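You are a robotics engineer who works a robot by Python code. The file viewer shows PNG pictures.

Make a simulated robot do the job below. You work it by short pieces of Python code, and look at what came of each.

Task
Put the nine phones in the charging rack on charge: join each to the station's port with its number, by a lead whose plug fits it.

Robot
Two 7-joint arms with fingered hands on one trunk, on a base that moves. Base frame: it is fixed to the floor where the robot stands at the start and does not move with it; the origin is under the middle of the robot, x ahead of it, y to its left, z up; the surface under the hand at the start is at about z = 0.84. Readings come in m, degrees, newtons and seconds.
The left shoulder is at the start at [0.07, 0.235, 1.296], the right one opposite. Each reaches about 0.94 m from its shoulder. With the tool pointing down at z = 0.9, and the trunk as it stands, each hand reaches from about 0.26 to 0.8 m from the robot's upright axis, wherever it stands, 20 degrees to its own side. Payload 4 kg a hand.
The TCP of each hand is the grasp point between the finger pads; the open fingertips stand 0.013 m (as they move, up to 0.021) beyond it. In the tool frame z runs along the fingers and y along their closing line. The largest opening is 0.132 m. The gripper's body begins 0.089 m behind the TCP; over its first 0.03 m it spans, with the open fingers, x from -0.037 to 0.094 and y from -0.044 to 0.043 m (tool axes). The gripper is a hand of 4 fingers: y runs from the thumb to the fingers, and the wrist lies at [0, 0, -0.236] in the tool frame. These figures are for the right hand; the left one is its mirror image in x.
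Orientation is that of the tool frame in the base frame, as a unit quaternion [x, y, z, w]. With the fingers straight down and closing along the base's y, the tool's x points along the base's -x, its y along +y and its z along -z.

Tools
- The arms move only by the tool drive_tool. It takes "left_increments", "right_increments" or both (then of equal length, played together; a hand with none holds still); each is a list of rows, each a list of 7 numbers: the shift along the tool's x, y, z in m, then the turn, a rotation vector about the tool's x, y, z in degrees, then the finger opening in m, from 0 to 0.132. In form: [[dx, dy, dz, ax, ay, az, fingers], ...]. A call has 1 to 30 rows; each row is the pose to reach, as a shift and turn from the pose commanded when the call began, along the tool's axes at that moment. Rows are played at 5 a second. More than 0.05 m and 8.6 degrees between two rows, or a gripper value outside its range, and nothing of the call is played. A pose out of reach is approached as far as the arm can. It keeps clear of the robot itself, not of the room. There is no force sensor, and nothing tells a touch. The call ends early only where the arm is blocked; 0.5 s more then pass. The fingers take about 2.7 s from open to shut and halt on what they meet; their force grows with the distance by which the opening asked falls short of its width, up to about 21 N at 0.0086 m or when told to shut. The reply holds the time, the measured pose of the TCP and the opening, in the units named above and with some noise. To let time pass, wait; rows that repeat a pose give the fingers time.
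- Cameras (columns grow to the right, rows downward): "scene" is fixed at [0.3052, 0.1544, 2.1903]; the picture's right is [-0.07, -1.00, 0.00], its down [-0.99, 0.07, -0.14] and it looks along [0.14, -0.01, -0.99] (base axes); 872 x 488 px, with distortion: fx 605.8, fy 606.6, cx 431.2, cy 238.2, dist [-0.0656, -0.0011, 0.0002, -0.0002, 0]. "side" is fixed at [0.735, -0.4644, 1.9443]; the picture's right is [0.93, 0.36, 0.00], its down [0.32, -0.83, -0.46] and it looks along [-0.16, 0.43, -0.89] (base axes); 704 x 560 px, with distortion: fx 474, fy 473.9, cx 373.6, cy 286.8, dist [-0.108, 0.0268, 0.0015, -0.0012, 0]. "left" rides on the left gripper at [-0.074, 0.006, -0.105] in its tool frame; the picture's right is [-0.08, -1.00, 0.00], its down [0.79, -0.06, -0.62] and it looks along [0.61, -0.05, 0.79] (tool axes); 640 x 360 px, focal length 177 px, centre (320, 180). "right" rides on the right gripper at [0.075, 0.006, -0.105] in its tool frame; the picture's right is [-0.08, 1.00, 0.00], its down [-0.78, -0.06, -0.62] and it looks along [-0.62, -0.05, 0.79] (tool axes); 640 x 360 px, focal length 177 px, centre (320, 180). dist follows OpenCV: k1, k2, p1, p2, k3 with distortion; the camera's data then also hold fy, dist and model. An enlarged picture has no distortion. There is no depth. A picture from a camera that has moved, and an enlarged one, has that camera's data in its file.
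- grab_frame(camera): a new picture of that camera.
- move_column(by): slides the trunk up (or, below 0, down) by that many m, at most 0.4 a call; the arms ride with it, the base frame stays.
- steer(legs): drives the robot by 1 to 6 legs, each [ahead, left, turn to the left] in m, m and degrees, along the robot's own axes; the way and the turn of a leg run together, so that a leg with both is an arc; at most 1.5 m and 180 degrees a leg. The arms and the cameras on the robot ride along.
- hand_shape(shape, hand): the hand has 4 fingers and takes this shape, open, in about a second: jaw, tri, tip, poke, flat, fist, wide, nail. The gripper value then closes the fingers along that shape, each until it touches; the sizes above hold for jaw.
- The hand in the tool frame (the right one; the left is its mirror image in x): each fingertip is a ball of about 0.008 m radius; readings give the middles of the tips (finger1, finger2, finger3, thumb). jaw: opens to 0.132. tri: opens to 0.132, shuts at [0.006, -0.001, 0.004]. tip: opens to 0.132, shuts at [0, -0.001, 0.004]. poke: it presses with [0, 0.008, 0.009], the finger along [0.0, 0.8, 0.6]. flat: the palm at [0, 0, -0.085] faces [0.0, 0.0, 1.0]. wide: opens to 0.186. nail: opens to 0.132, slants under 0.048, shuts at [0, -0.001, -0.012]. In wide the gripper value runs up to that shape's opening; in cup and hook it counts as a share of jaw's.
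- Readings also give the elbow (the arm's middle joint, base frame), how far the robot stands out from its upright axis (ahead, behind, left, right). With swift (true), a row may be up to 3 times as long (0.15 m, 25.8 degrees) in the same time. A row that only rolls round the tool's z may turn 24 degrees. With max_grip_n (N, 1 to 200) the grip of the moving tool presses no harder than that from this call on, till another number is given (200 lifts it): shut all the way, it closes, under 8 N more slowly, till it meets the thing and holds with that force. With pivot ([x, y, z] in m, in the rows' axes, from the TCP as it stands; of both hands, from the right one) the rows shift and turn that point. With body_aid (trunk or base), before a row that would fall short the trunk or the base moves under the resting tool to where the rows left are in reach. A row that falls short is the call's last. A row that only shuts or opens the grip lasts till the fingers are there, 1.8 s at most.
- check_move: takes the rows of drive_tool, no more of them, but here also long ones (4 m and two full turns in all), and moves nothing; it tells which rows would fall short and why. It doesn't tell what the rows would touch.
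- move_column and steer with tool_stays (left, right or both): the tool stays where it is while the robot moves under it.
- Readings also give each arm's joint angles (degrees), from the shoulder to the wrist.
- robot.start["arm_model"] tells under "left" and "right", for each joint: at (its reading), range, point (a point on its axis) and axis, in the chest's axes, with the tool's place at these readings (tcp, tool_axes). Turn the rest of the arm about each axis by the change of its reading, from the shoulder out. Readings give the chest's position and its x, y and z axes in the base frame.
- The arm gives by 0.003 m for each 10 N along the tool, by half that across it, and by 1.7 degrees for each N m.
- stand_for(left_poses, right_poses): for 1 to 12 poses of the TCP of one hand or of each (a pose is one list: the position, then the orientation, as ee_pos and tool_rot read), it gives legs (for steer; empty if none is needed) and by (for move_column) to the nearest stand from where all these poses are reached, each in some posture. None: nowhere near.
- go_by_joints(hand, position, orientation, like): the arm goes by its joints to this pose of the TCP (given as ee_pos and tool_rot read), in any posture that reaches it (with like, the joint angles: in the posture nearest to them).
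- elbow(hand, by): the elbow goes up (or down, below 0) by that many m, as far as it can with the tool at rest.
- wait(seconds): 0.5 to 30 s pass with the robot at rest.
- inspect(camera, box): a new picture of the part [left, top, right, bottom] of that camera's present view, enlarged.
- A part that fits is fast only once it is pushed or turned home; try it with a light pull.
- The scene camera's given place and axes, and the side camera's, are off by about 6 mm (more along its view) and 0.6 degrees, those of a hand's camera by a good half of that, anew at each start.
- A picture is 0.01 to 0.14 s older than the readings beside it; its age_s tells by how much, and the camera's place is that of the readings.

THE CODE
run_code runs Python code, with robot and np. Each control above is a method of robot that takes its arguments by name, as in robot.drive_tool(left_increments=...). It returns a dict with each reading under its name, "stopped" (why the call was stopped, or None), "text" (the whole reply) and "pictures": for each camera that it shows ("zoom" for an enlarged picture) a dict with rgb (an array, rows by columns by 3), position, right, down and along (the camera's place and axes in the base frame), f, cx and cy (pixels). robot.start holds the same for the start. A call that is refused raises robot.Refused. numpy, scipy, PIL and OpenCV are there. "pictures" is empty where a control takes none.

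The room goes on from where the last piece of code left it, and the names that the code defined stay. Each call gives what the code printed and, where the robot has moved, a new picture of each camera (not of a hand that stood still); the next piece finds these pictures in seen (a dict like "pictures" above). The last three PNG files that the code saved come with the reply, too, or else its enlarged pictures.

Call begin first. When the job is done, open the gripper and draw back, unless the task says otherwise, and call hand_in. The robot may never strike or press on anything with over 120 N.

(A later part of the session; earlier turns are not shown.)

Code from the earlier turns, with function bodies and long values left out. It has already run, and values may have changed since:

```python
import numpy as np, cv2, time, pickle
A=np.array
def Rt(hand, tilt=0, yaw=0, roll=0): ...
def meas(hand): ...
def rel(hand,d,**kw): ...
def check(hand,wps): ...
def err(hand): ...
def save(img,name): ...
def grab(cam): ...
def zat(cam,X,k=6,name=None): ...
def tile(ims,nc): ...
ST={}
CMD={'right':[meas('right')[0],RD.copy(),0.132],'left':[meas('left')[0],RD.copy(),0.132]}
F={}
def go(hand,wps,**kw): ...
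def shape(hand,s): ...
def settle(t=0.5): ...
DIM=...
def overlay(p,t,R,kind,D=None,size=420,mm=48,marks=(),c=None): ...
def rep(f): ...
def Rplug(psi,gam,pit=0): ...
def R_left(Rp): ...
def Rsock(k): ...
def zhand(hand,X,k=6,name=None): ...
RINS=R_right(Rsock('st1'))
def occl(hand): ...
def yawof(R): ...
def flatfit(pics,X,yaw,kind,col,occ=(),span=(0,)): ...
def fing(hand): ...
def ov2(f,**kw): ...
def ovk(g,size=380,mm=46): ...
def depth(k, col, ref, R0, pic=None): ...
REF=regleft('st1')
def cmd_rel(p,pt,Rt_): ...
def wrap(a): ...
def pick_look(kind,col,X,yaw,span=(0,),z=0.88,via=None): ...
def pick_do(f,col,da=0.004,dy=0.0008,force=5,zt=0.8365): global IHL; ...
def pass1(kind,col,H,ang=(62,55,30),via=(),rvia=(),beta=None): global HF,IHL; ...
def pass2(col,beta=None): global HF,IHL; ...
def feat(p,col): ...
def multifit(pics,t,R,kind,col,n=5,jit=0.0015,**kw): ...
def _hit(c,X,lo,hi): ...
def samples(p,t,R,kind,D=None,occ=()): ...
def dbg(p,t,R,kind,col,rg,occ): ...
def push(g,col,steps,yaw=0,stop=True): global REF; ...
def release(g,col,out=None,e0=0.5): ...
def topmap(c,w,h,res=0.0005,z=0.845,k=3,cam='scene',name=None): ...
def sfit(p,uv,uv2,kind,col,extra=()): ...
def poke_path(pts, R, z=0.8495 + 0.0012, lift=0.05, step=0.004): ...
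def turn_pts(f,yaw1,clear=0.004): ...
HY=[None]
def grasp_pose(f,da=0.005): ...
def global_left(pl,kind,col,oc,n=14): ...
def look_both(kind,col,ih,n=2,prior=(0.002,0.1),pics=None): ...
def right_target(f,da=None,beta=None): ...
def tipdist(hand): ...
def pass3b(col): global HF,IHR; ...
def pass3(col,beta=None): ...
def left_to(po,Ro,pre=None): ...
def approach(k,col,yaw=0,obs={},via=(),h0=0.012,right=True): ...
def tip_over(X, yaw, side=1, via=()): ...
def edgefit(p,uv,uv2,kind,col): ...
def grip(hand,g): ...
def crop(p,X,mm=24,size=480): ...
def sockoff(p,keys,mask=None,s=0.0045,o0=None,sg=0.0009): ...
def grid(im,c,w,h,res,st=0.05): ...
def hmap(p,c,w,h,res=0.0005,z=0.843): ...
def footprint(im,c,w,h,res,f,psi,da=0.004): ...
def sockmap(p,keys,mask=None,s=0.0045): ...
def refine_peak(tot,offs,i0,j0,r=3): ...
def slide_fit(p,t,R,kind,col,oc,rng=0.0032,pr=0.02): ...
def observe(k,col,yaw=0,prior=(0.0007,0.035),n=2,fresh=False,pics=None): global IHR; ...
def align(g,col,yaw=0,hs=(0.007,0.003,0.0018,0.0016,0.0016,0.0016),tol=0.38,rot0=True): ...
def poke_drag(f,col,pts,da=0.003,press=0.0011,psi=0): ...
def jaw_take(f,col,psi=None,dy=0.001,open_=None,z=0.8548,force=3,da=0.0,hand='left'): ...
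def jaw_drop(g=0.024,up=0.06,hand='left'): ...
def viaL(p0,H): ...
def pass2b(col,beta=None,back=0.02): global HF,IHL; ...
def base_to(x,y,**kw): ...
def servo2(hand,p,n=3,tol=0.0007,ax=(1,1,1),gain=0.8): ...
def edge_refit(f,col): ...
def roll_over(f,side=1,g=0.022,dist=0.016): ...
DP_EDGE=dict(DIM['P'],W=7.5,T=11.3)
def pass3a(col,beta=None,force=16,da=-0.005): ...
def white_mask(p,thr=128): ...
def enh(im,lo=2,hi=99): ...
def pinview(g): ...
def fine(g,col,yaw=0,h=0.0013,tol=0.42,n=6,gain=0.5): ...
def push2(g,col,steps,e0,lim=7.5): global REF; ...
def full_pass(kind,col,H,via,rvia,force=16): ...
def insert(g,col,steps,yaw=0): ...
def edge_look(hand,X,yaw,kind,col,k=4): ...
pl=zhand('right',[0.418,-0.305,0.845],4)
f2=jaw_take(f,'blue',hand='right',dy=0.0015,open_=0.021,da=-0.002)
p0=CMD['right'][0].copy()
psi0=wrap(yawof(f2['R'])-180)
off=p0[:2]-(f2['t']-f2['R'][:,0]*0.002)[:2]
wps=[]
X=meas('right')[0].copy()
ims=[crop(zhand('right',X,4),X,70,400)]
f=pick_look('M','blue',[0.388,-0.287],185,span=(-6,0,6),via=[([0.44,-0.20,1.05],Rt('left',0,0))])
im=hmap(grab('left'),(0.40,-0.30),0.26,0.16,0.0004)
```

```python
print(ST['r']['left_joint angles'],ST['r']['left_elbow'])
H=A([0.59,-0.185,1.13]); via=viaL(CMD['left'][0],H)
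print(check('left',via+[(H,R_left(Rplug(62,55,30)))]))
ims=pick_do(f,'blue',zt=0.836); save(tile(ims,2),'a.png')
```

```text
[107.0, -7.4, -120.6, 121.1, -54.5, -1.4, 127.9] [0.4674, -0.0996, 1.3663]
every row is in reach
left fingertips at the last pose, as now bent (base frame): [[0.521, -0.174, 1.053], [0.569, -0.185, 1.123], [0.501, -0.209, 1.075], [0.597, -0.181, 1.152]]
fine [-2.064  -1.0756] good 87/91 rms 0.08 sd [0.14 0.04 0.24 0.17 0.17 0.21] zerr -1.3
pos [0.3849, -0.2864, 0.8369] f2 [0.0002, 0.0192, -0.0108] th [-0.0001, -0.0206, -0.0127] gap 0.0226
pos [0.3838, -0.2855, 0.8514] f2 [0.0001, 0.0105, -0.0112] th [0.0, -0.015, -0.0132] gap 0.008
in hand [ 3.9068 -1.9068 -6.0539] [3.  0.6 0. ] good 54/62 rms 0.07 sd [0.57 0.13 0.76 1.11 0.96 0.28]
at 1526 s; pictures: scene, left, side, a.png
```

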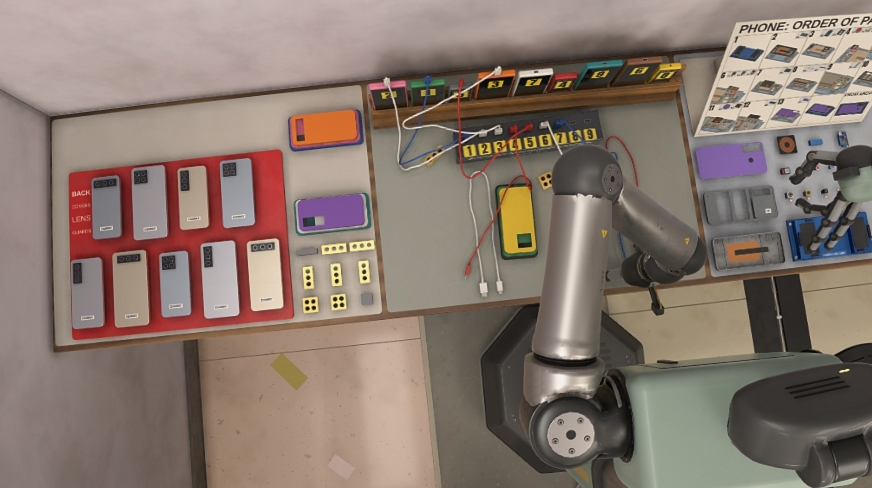

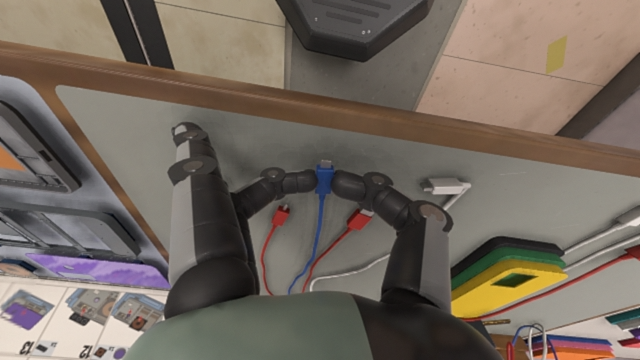

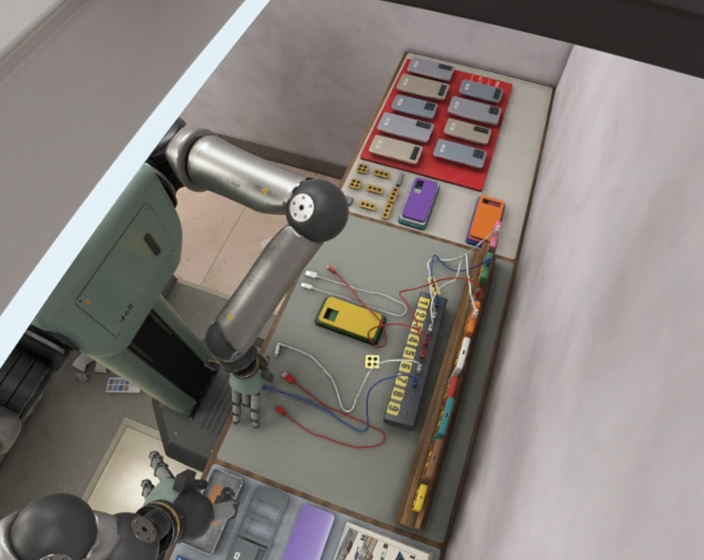

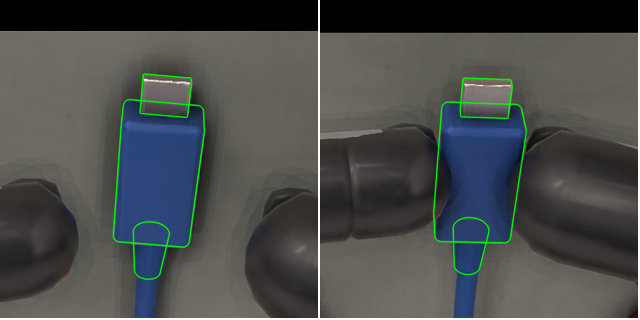

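```python
ims,okp=full_pass('M','blue',H,viaL(CMD['left'][0],H),[(H+[-0.02,-0.24,0.05],RINS)],force=16); print(okp); save(tile(ims,2),'a.png')
```

```text
pos [0.5875, -0.1899, 1.1308] f2 [-0.0001, 0.0112, -0.0117] th [-0.0005, -0.0142, -0.0129] gap 0.0076
good 86/105 rms 0.07 sd [0.57 0.7  0.69 0.54 0.35 0.29] [ 2.3059 -1.2284 -6.0526] [  5.1 -12.4  -0.1] [-0.5636 -0.1809  0.4605]
good 87/102 rms 0.07 sd [0.61 0.74 0.65 0.62 0.23 0.44] [ 2.0123 -1.9746 -1.4758] [ 16.5 -18.4  -3.4] [-0.3975  0.4656  1.1228]
to go [ 1.5578  4.5114 21.2645] [9.8164 1.6988 7.3572]
good 107/131 rms 0.08 sd [0.58 0.67 0.59 0.48 0.18 0.49] [ 1.9956 -1.9054 -1.84  ] [ 15.4 -17.3  -4.4] [1.0487 0.5372 0.6075]
to go [-2.0551  1.1563 21.1843] [-1.3164  1.2526 -0.5479]
left over [0.2839 0.8139 0.3083]
pos [0.5879, -0.1978, 1.139] f2 [0.0003, 0.0099, 0.0041] th [-0.0002, -0.0111, 0.0032] gap 0.0051
pos [0.5891, -0.1983, 1.1382] f2 [-0.0002, 0.0106, 0.0048] th [-0.0007, -0.0097, 0.0028] gap 0.0044
right holds good 115/135 rms 0.09 sd [0.75 0.97 0.76 0.56 0.2  0.45] [ 0.8421  1.089  10.6793] [ 6.4  1.8 -1.5]
True
at 1550 s; pictures: scene, right, left, side, a.png
```

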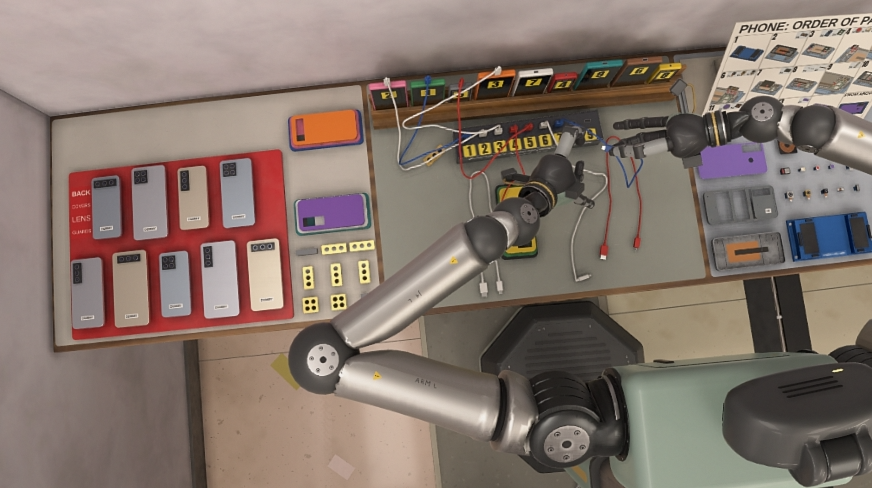

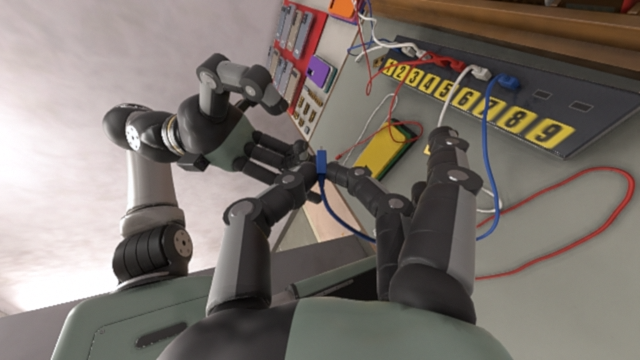

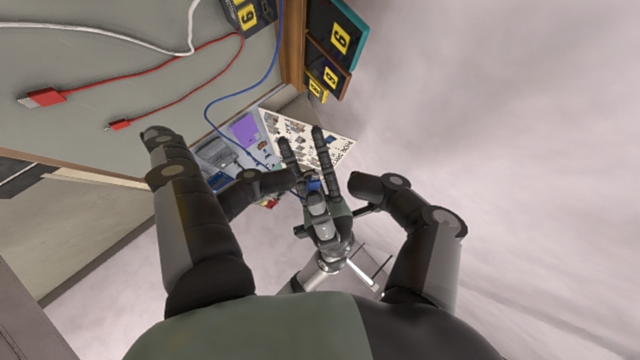

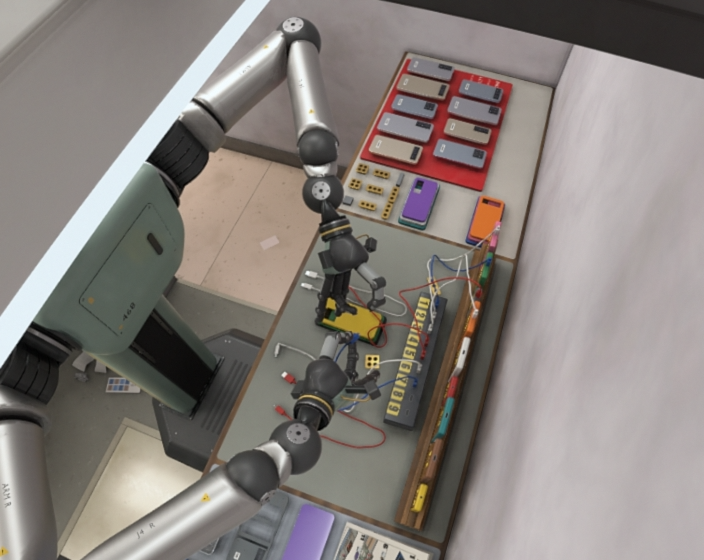

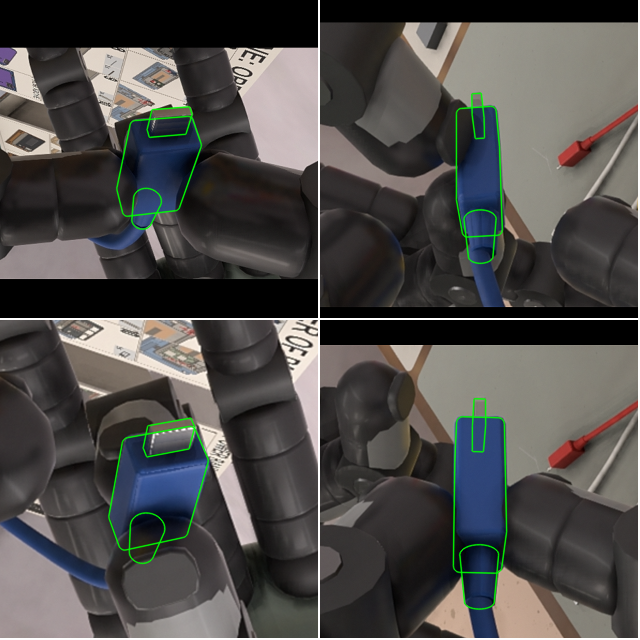

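```python
go('left',[(CMD['left'][0]+[-0.02,0.03,0],None,0.06)])
base_to(0.09,-0.10,tool_stays='right')
g=approach('ph7','blue',obs=dict(az=40,el=33,d=0.31,tilt=20)); save(tile(ovk(g),2),'a.png')
```

```text
base [ 0.0918 -0.1015  0.4   ] 0
pos [0.7975, -0.0945, 1.069] f2 [-0.0004, 0.0101, 0.0052] th [-0.0007, -0.0097, 0.0028] gap 0.0038
ph7 h 12.60 w 0.99 n 3.66 | ang [-2.9 -4.5 -3.3] | 113/152 ray 0.10 sock [0.59 0.85] off [-1.1  0.3] [-1.7  0.1] | ih [1.6 1.  9.7] [ 3.4 -2.5 -5.2] | err [-0.7  4.5  0.1]
at 1571 s; pictures: scene, right, left, side, a.png
```

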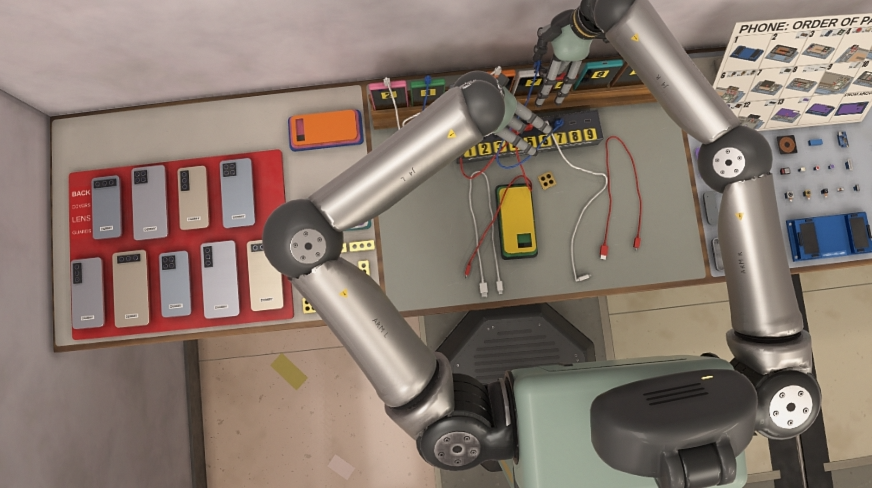

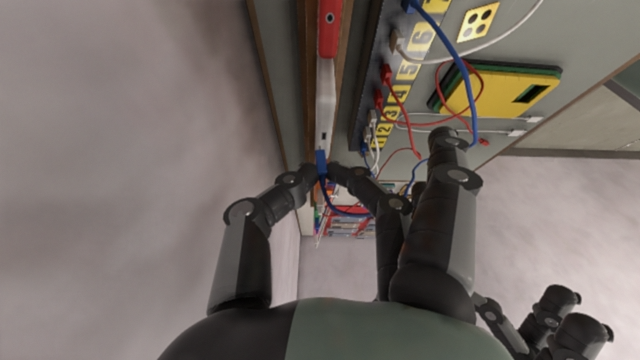

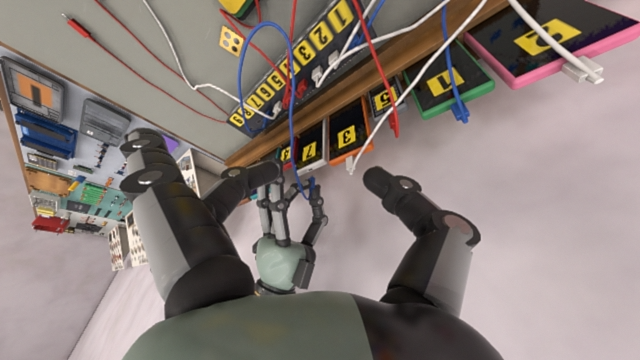

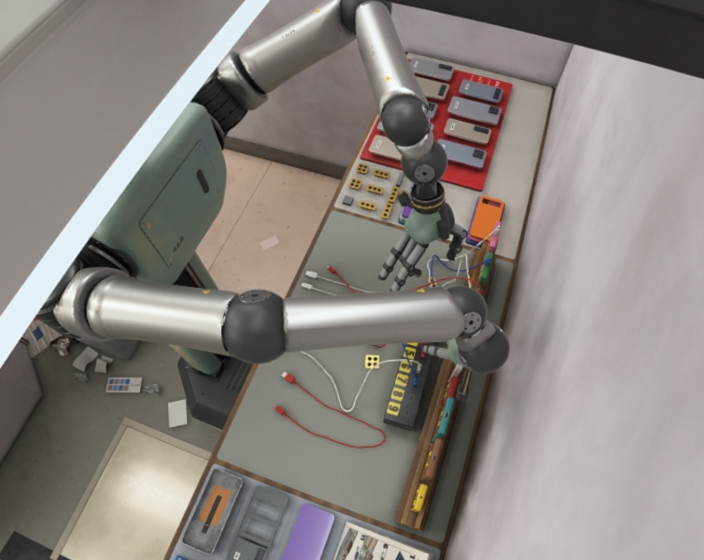

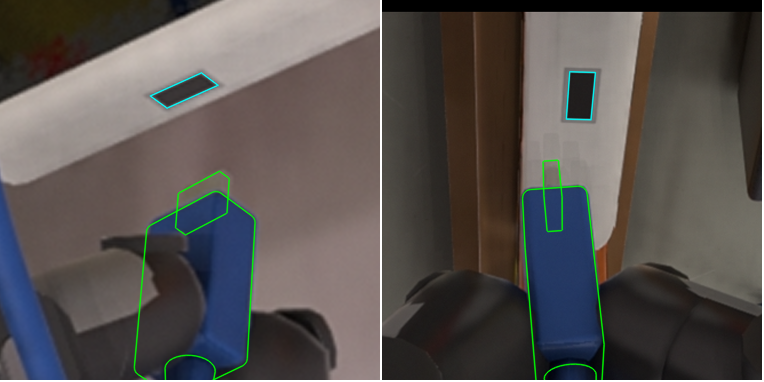

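```python
SM=[0.003,0.003,0.003,0.002,0.0015,0.001]
g,e0,out,ims=insert(g,'blue',SM); save(tile(ims,4),'a.png')
```

```text
ph7 h 7.24 w -1.04 n -0.41 | ang [ 0.1 -0.2 -0.1] | 120/162 ray 0.07 sock [0.57 0.69] off [-1.1  0.2] [-1.5  1.7] | ih [1.6 1.1 9.7] [ 3.4 -2.6 -5.3] | err [-0.6  1.2  1. ]
ph7 h 2.45 w -0.24 n -0.37 | ang [-0.7 -0.4 -0.5] | 126/162 ray 0.03 sock [0.36 0.48] off [-1.1  0.3] [-1.1 -0.4] | ih [1.6 1.1 9.6] [ 3.3 -2.7 -5.4] | err [ 0.3  1.8 -0.4]
aligned True -0.4
ph7 depth -0.54 of 5.5 miss 0.12 ang [ 0.7 -1.3  0.6] 58/68 | cmd z 1.0395 err [-0.3  3.   1. ] gap 0.0038
ph7 depth 0.32 of 5.5 miss 0.73 ang [ 0.2 -1.2  0.1] 55/66 | cmd z 1.0365 err [-0.   3.   1.9] gap 0.0039
not entering
at 1575 s; pictures: scene, right, side, a.png
```

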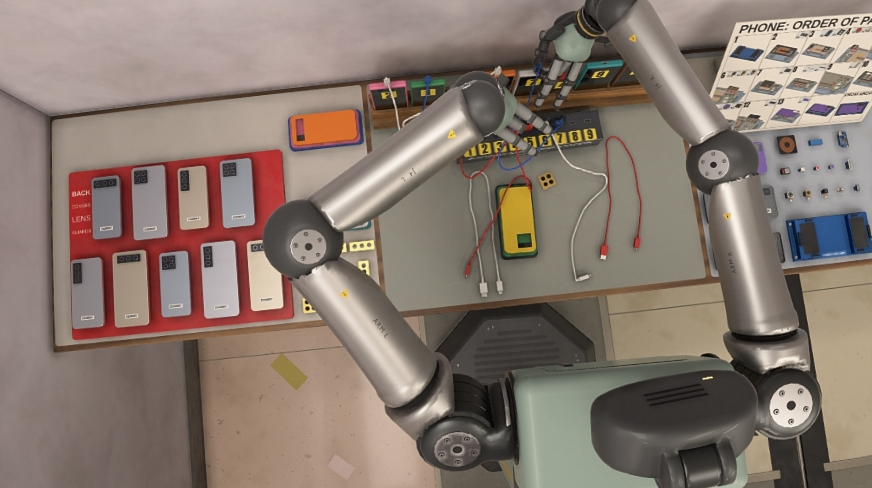

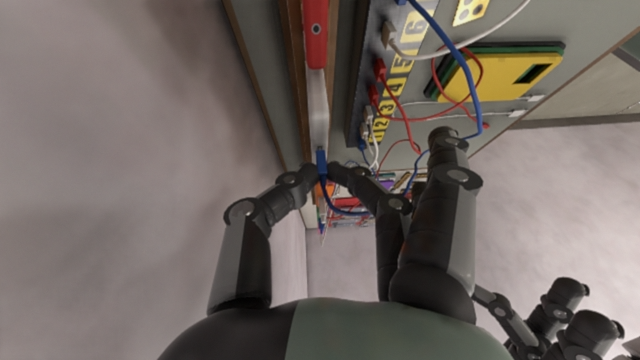

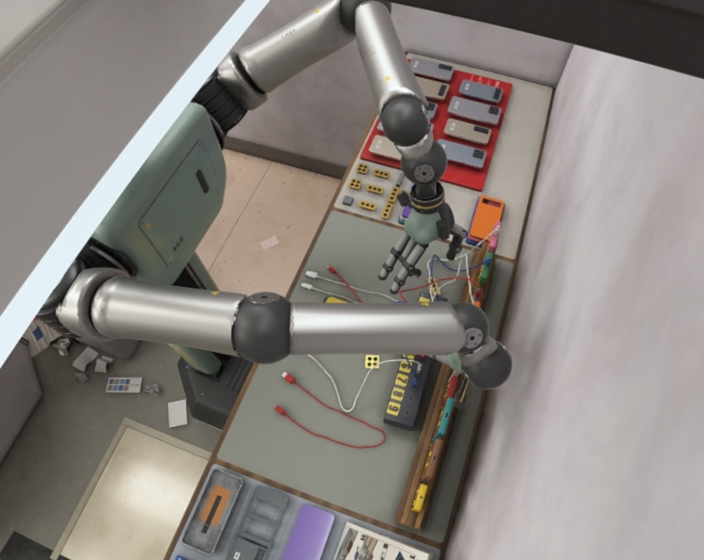

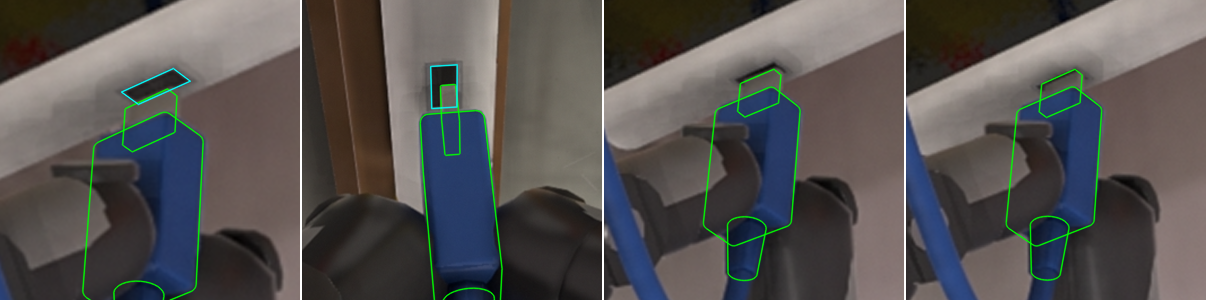

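```python
settle(); g=observe('ph7','blue'); print(fing('right'))
save(tile([crop(p,F['ph7']+[0,0,0.003],22,480) for p in g['pics']]+ovk(g,size=480,mm=22),2),'a.png')
```

```text
ph7 h 0.65 w 2.24 n -0.07 | ang [-0.9 -0.5  0.7] | 122/159 ray 0.03 sock [0.04 0.08] off [-2.2 -0.6] [-0.6 -2.3] | ih [1.5 1.2 9.5] [ 3.2 -2.8 -5. ] | err [-0.4  3.   1.7]
pos [0.7976, -0.0941, 1.0382] f2 [-0.0004, 0.0101, 0.0052] th [0.0001, -0.0096, 0.0024] gap 0.0039
at 1575 s; pictures: scene, side, a.png
```

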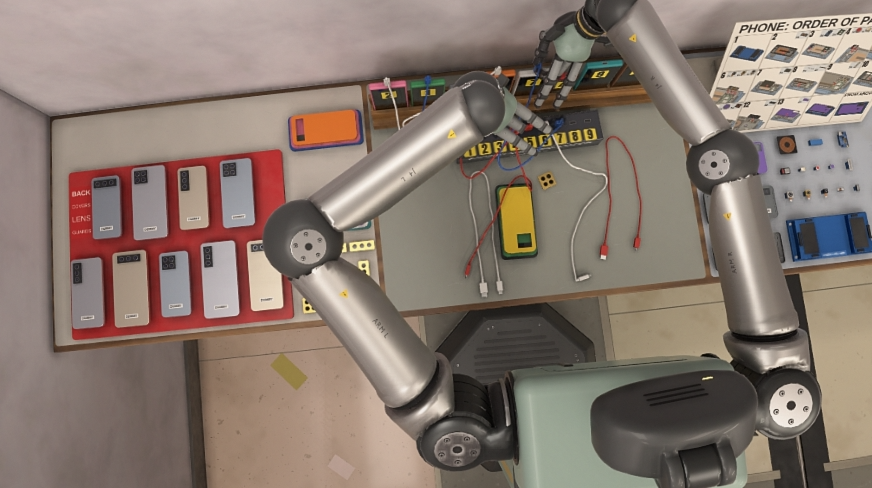

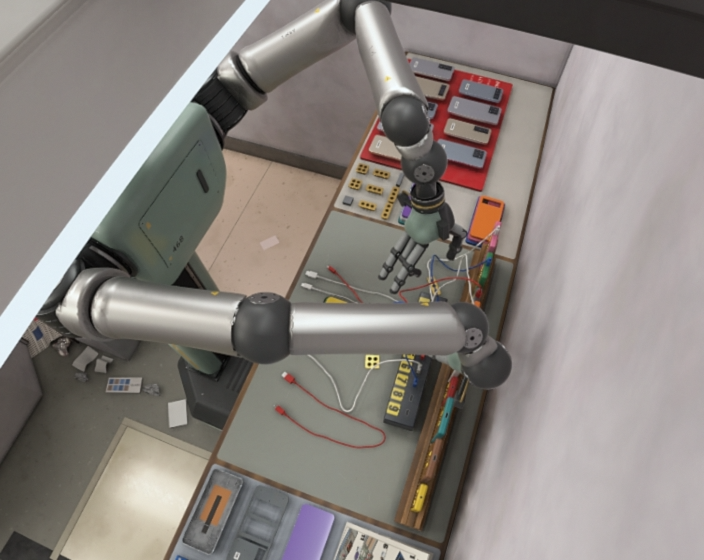

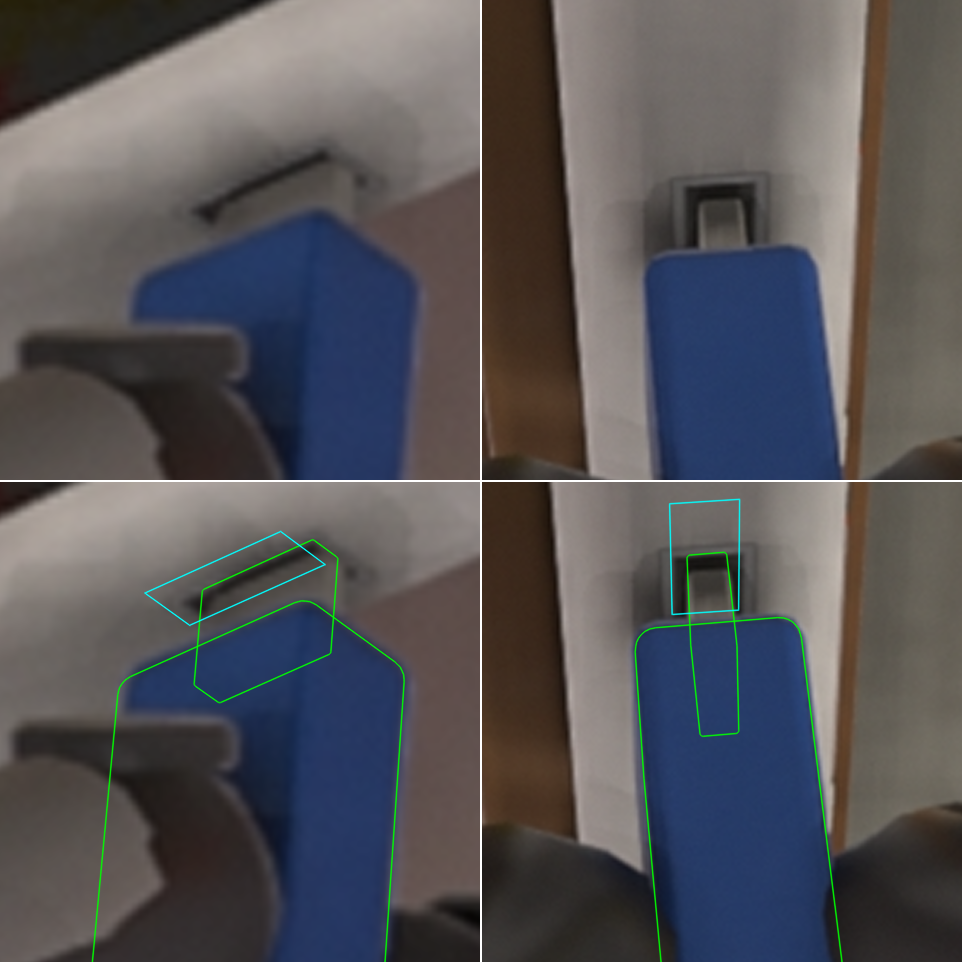

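```python
gs=dict(k='ph7',Rs=Rsock('ph7'))
out=[]
for d in([0,-0.0003,-0.0012],[0,0,-0.0015]):
    rel('right',d,step=0.0015,max_grip_n=20,tol=0.013); out.append(depth('ph7','blue',REF,Rsock('ph7')))
save(tile([ov2(f,size=400,mm=40)[0] for f in out]+[crop(zhand('right',F['ph7'],6),F['ph7']+[0,0,0.003],30,400)],3),'a.png')
```

```text
ph7 depth 0.66 of 5.5 miss 0.34 ang [-0.5 -0.9 -0.1] 54/65 | cmd z 1.0353 err [-0.8  2.7  1.7] gap 0.0042
ph7 depth 1.34 of 5.5 miss 0.15 ang [ 0.7 -1.3  0.5] 55/66 | cmd z 1.0338 err [-1.   2.6  2.9] gap 0.0043
at 1576 s; pictures: scene, side, a.png
```

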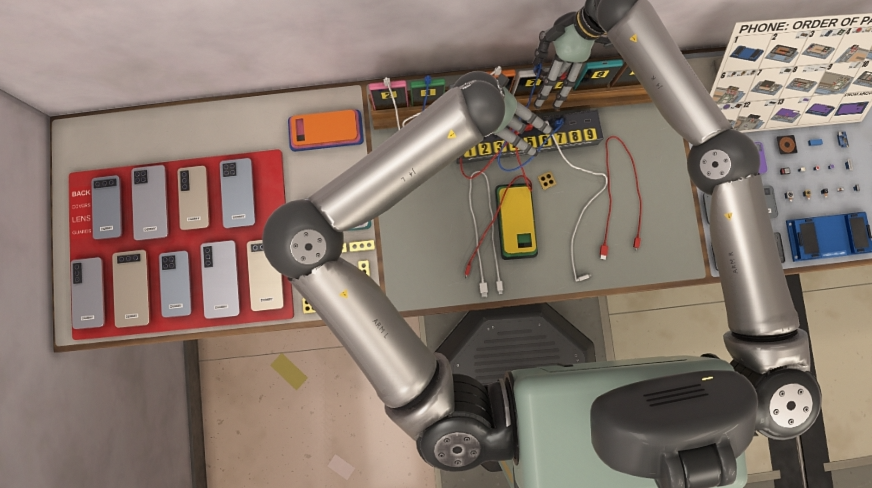

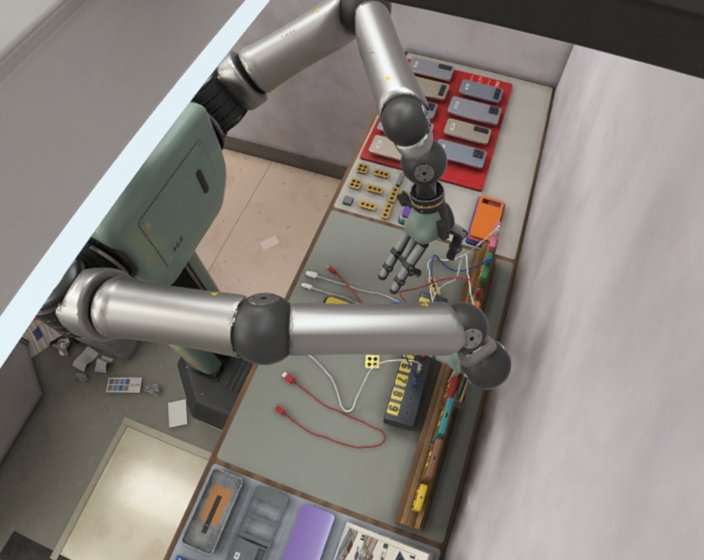

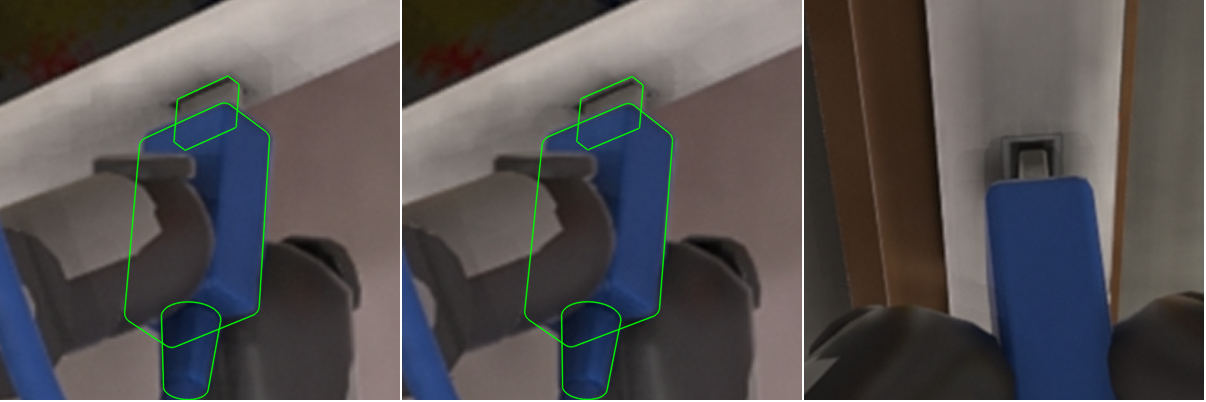

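```python
out=[]
for dz in(0.0015,0.0015,0.0015,0.0015,0.0015,0.001):
    rel('right',[0,0,-dz],step=0.0015,max_grip_n=20,tol=0.013); f=depth('ph7','blue',REF,Rsock('ph7')); out.append(f); e=err('right')[0][2]-e0
    if e>7.5 or (f['depth']>5.0 and e>4): break
save(tile([ov2(f,size=300,mm=40)[0] for f in out]+[crop(zhand('right',F['ph7'],6),F['ph7']+[0,0,0.003],30,300)],4),'a.png')
```

```text
ph7 depth 1.64 of 5.5 miss 0.09 ang [ 1.  -1.5  0.4] 58/65 | cmd z 1.0323 err [0.1 2.4 3.9] gap 0.0043
ph7 depth 2.26 of 5.5 miss 0.27 ang [ 0.8 -1.5  0.5] 59/69 | cmd z 1.0308 err [1.2 1.1 5.8] gap 0.0043
ph7 depth 4.87 of 5.5 miss 0.00 ang [ 0.  -1.6 -0.6] 51/63 | cmd z 1.0293 err [1.1 3.4 3.6] gap 0.0043
ph7 depth 5.08 of 5.5 miss 0.29 ang [ 0.2 -1.1 -1.3] 51/64 | cmd z 1.0278 err [1.6 3.4 4.8] gap 0.0044
at 1578 s; pictures: scene, right, side, a.png
```

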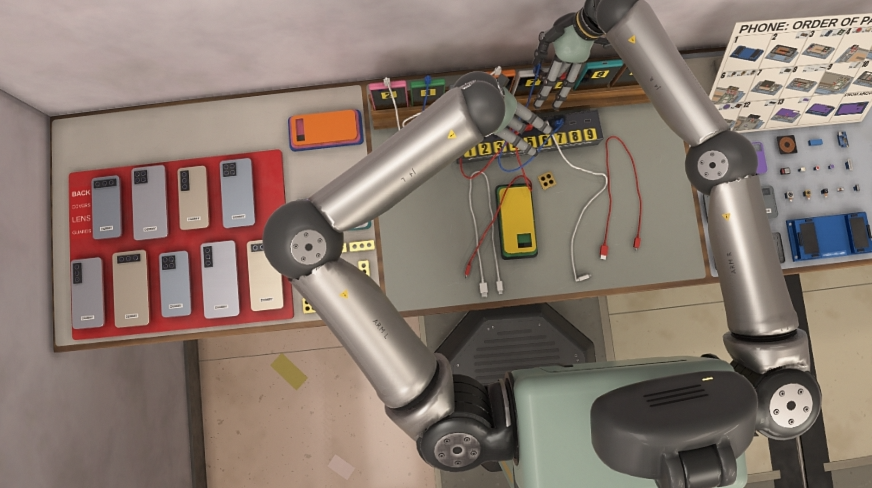

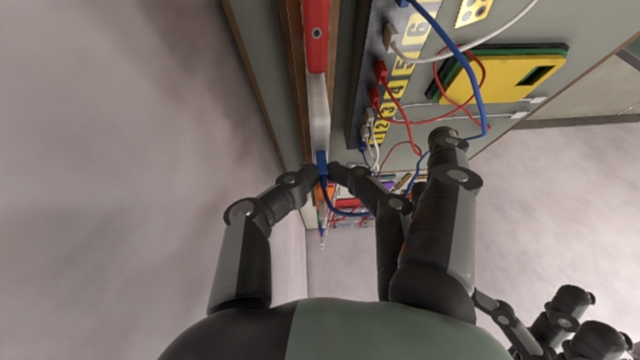

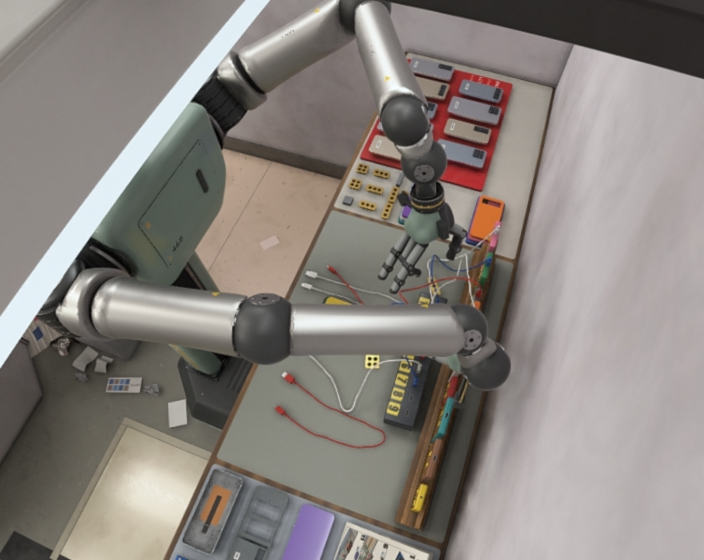

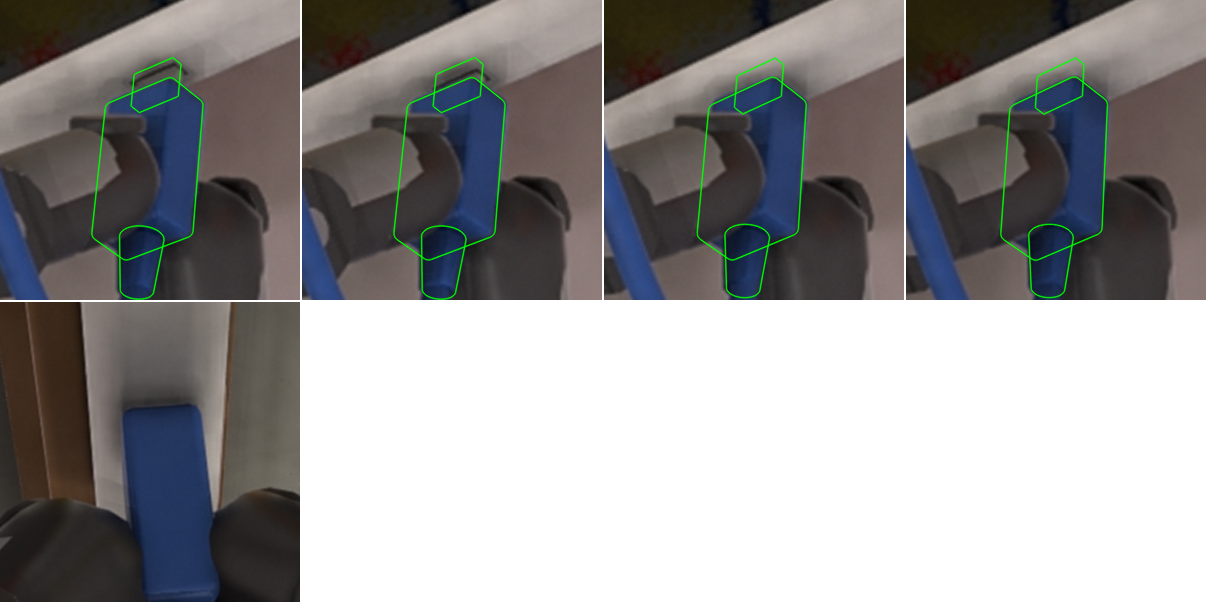

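```python
for dz in(0.0012,0.001):
    rel('right',[0,0,-dz],step=0.0015,max_grip_n=20,tol=0.013); f=depth('ph7','blue',REF,Rsock('ph7'))
    if err('right')[0][2]-e0>7: break
out=release(gs,'blue',e0=0.3,out=[[0,-0.003,0.025],[-0.005,-0.03,0.09],[-0.07,-0.12,0.17]])
save(tile([ov2(f,size=400,mm=46)[0] for f in out]+[crop(zhand('left',F['ph7'],6),F['ph7']+[0,0,0.01],50,400)],3),'a.png')
```

```text
ph7 depth 5.34 of 5.5 miss 0.23 ang [ 0.6 -0.9 -1.6] 56/66 | cmd z 1.0266 err [0.9 2.2 6.3] gap 0.0044
ph7 depth 5.07 of 5.5 miss 0.49 ang [ 0.4 -0.8 -1.3] 53/65 | cmd z 1.0256 err [0.8 2.2 7.4] gap 0.0044
ph7 depth 5.59 of 5.5 miss 0.93 ang [0.2 1.8 0.7] 54/66 | cmd z 1.0330 err [0.4 2.7 0.9] gap 0.0043
ph7 depth 5.26 of 5.5 miss 0.60 ang [ 0.8 -1.  -1.8] 58/69 | cmd z 1.0342 err [ 0.7  2.2 -0. ] gap 0.0043
ph7 depth 5.04 of 5.5 miss 0.38 ang [-0.1 -2.  -1.9] 60/84 | cmd z 1.2022 err [-0.9  1.3  1.5] gap 0.0298
at 1589 s; pictures: scene, right, side, a.png
```

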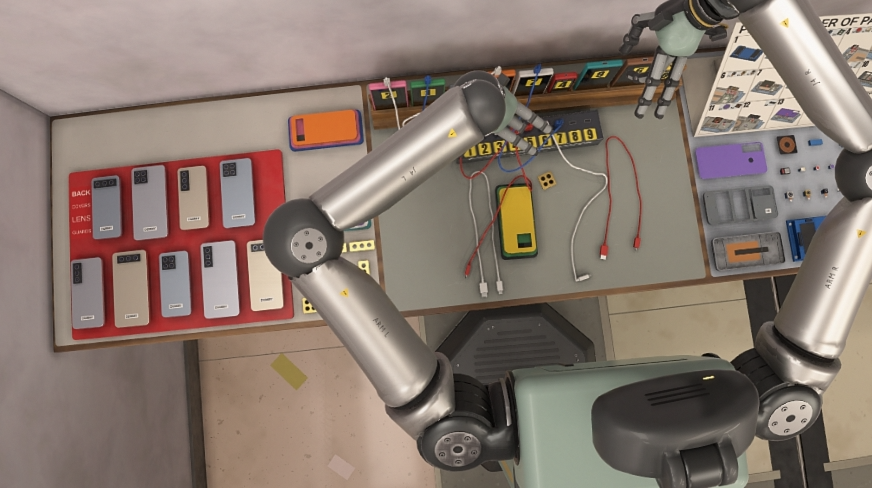

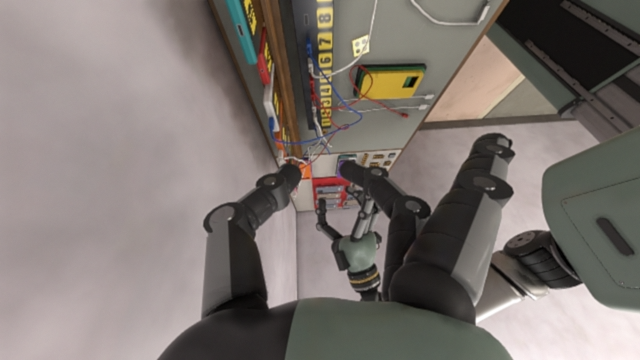

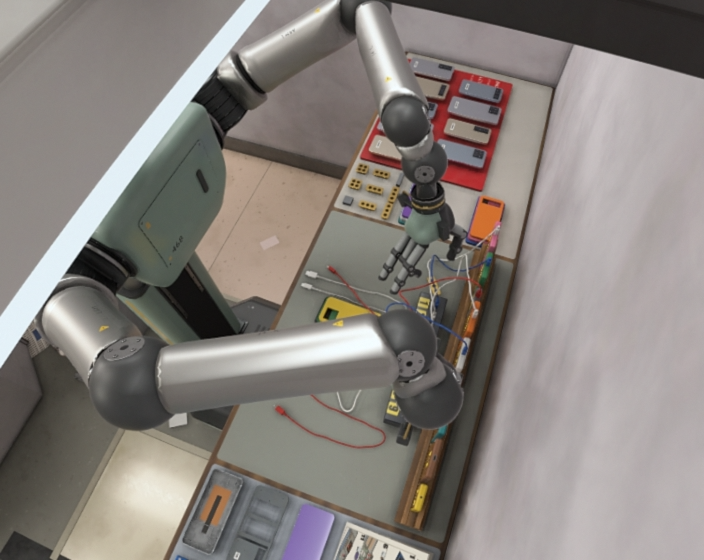

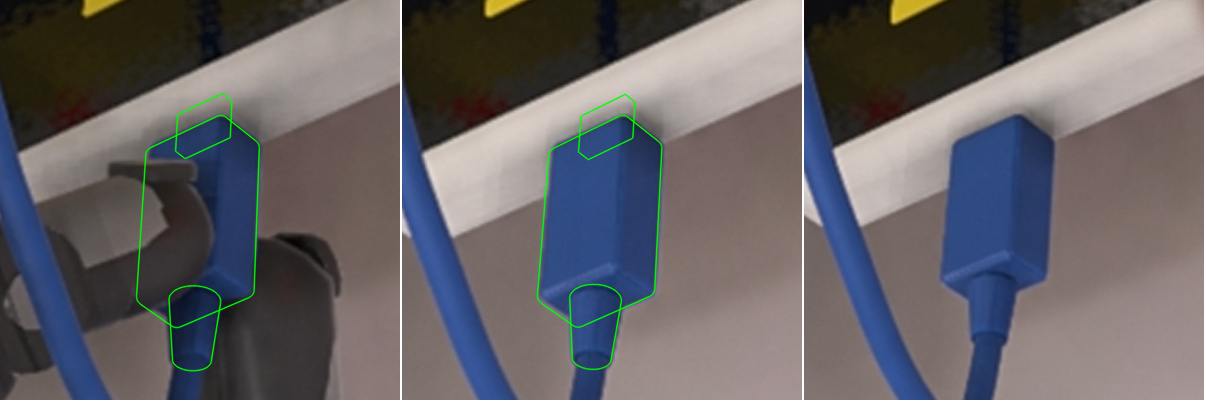

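```python
go('left',[([0.55,0.16,1.14],Rt('left',0,-20)),([0.44,0.24,1.10],Rt('left',0,-20))])
go('right',[([0.62,-0.36,1.20],RINS)])
im,p=topmap((0.60,-0.03),0.46,0.48,res=0.00055,k=2.2,name='a.png')
zat('side',[0.64,-0.02,0.90],2.6,name='b.png')
```

```text
at 1593 s; pictures: scene, right, left, side, a.png, b.png
```

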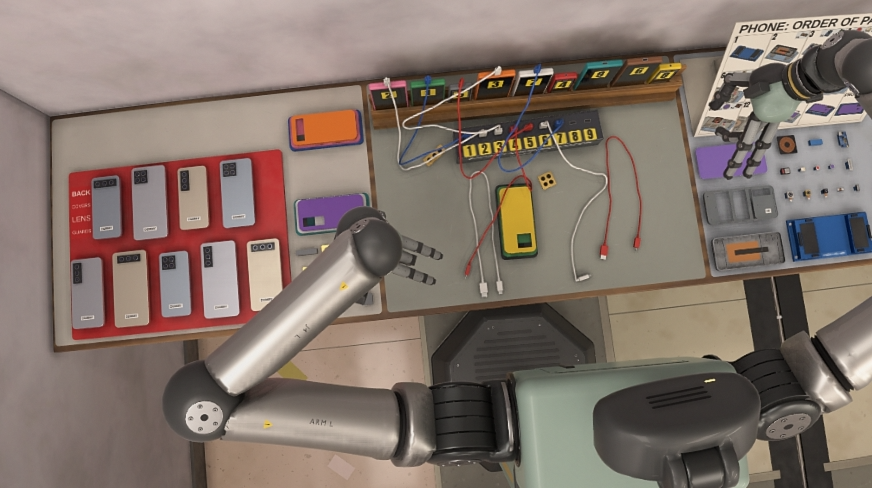

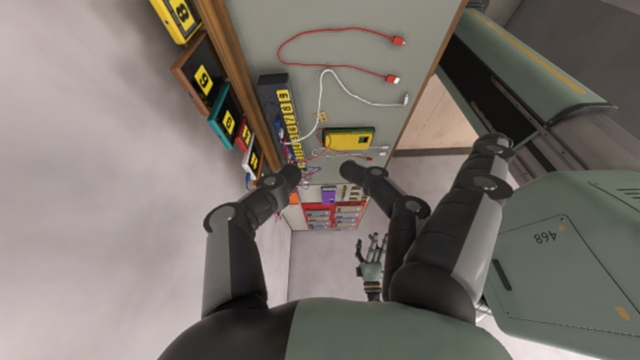

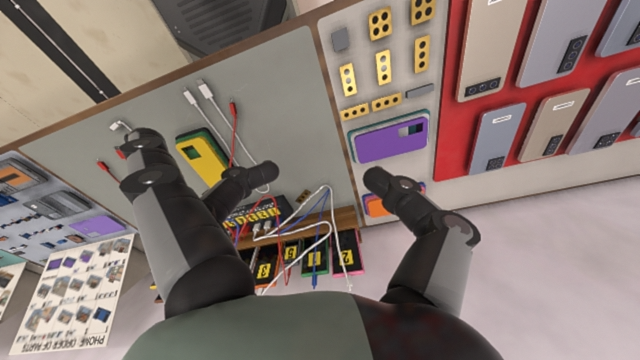

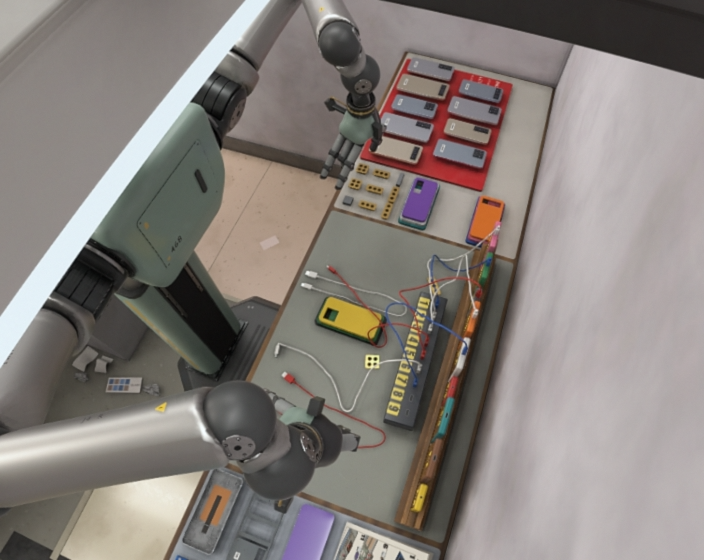

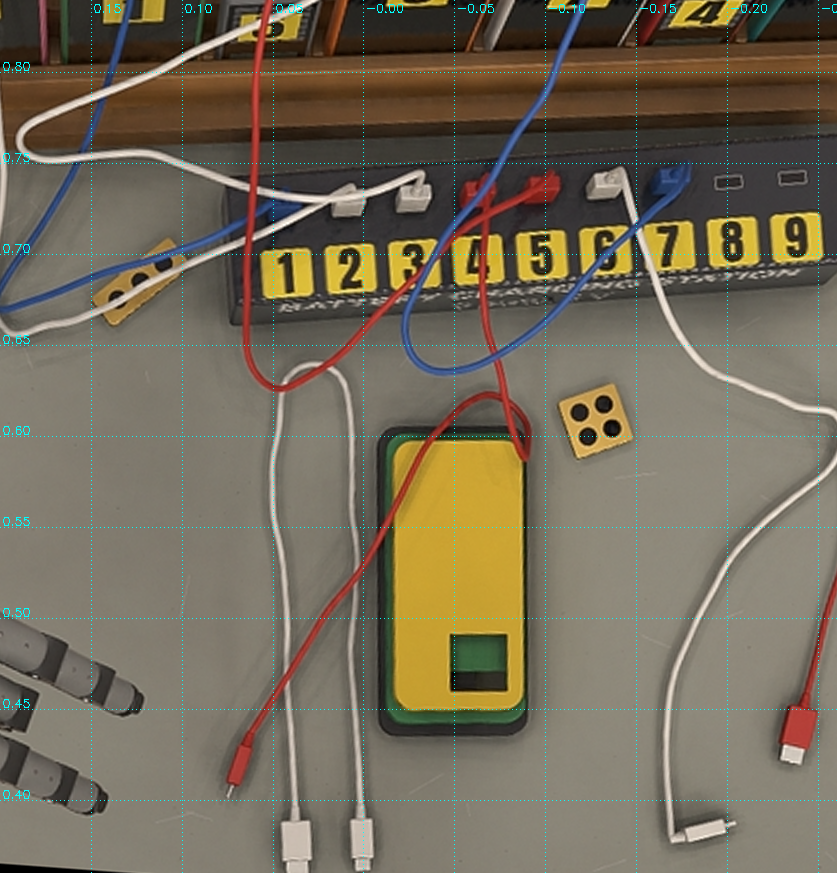

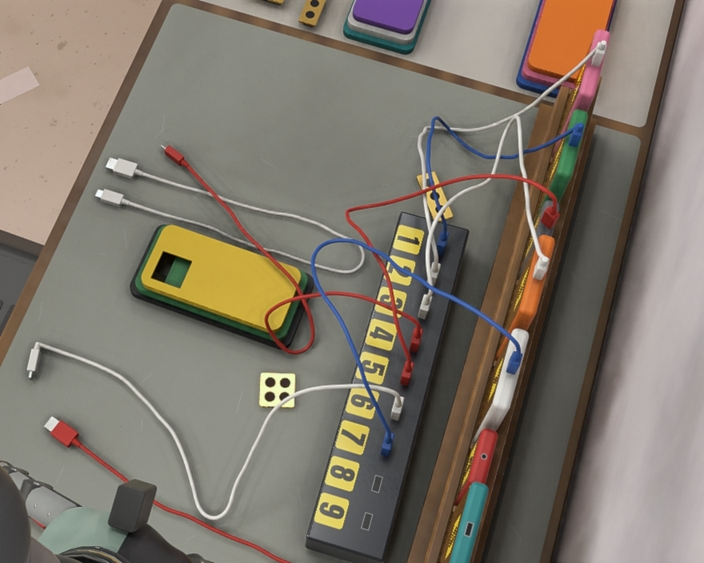

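```python
base_to(0.09,0.11)
X=A([0.418,0.070,0.847]); Rg=Rt('right',0,-18)
go('right',[([0.48,-0.02,1.10],Rt('right',0,20)),([X[0],X[1],0.98],Rg),([X[0],X[1],0.89],Rg,0.017)],step=0.025); grip('right',0.017); settle()
DIM['P']=DP_EDGE
pl=zhand('right',X,4); f=flatfit([pl],X,160,'P','red',occ=occl('right'),span=(-6,0,6)); f['pics']=[pl]; print(f['t'],yawof(f['R']),rep(f))
save(tile([overlay(pl,f['t'],f['R'],'P',size=450),crop(pl,f['t'],90,450)],2),'a.png')
```

```text
base [0.0885 0.1098 0.1   ] 0
[0.4192 0.0684 0.847 ] 160.64265183615763 good 83/94 rms 0.06 sd [0.15 0.06 0.29 0.16 0.17 0.15]
at 1603 s; pictures: scene, right, left, side, a.png
```

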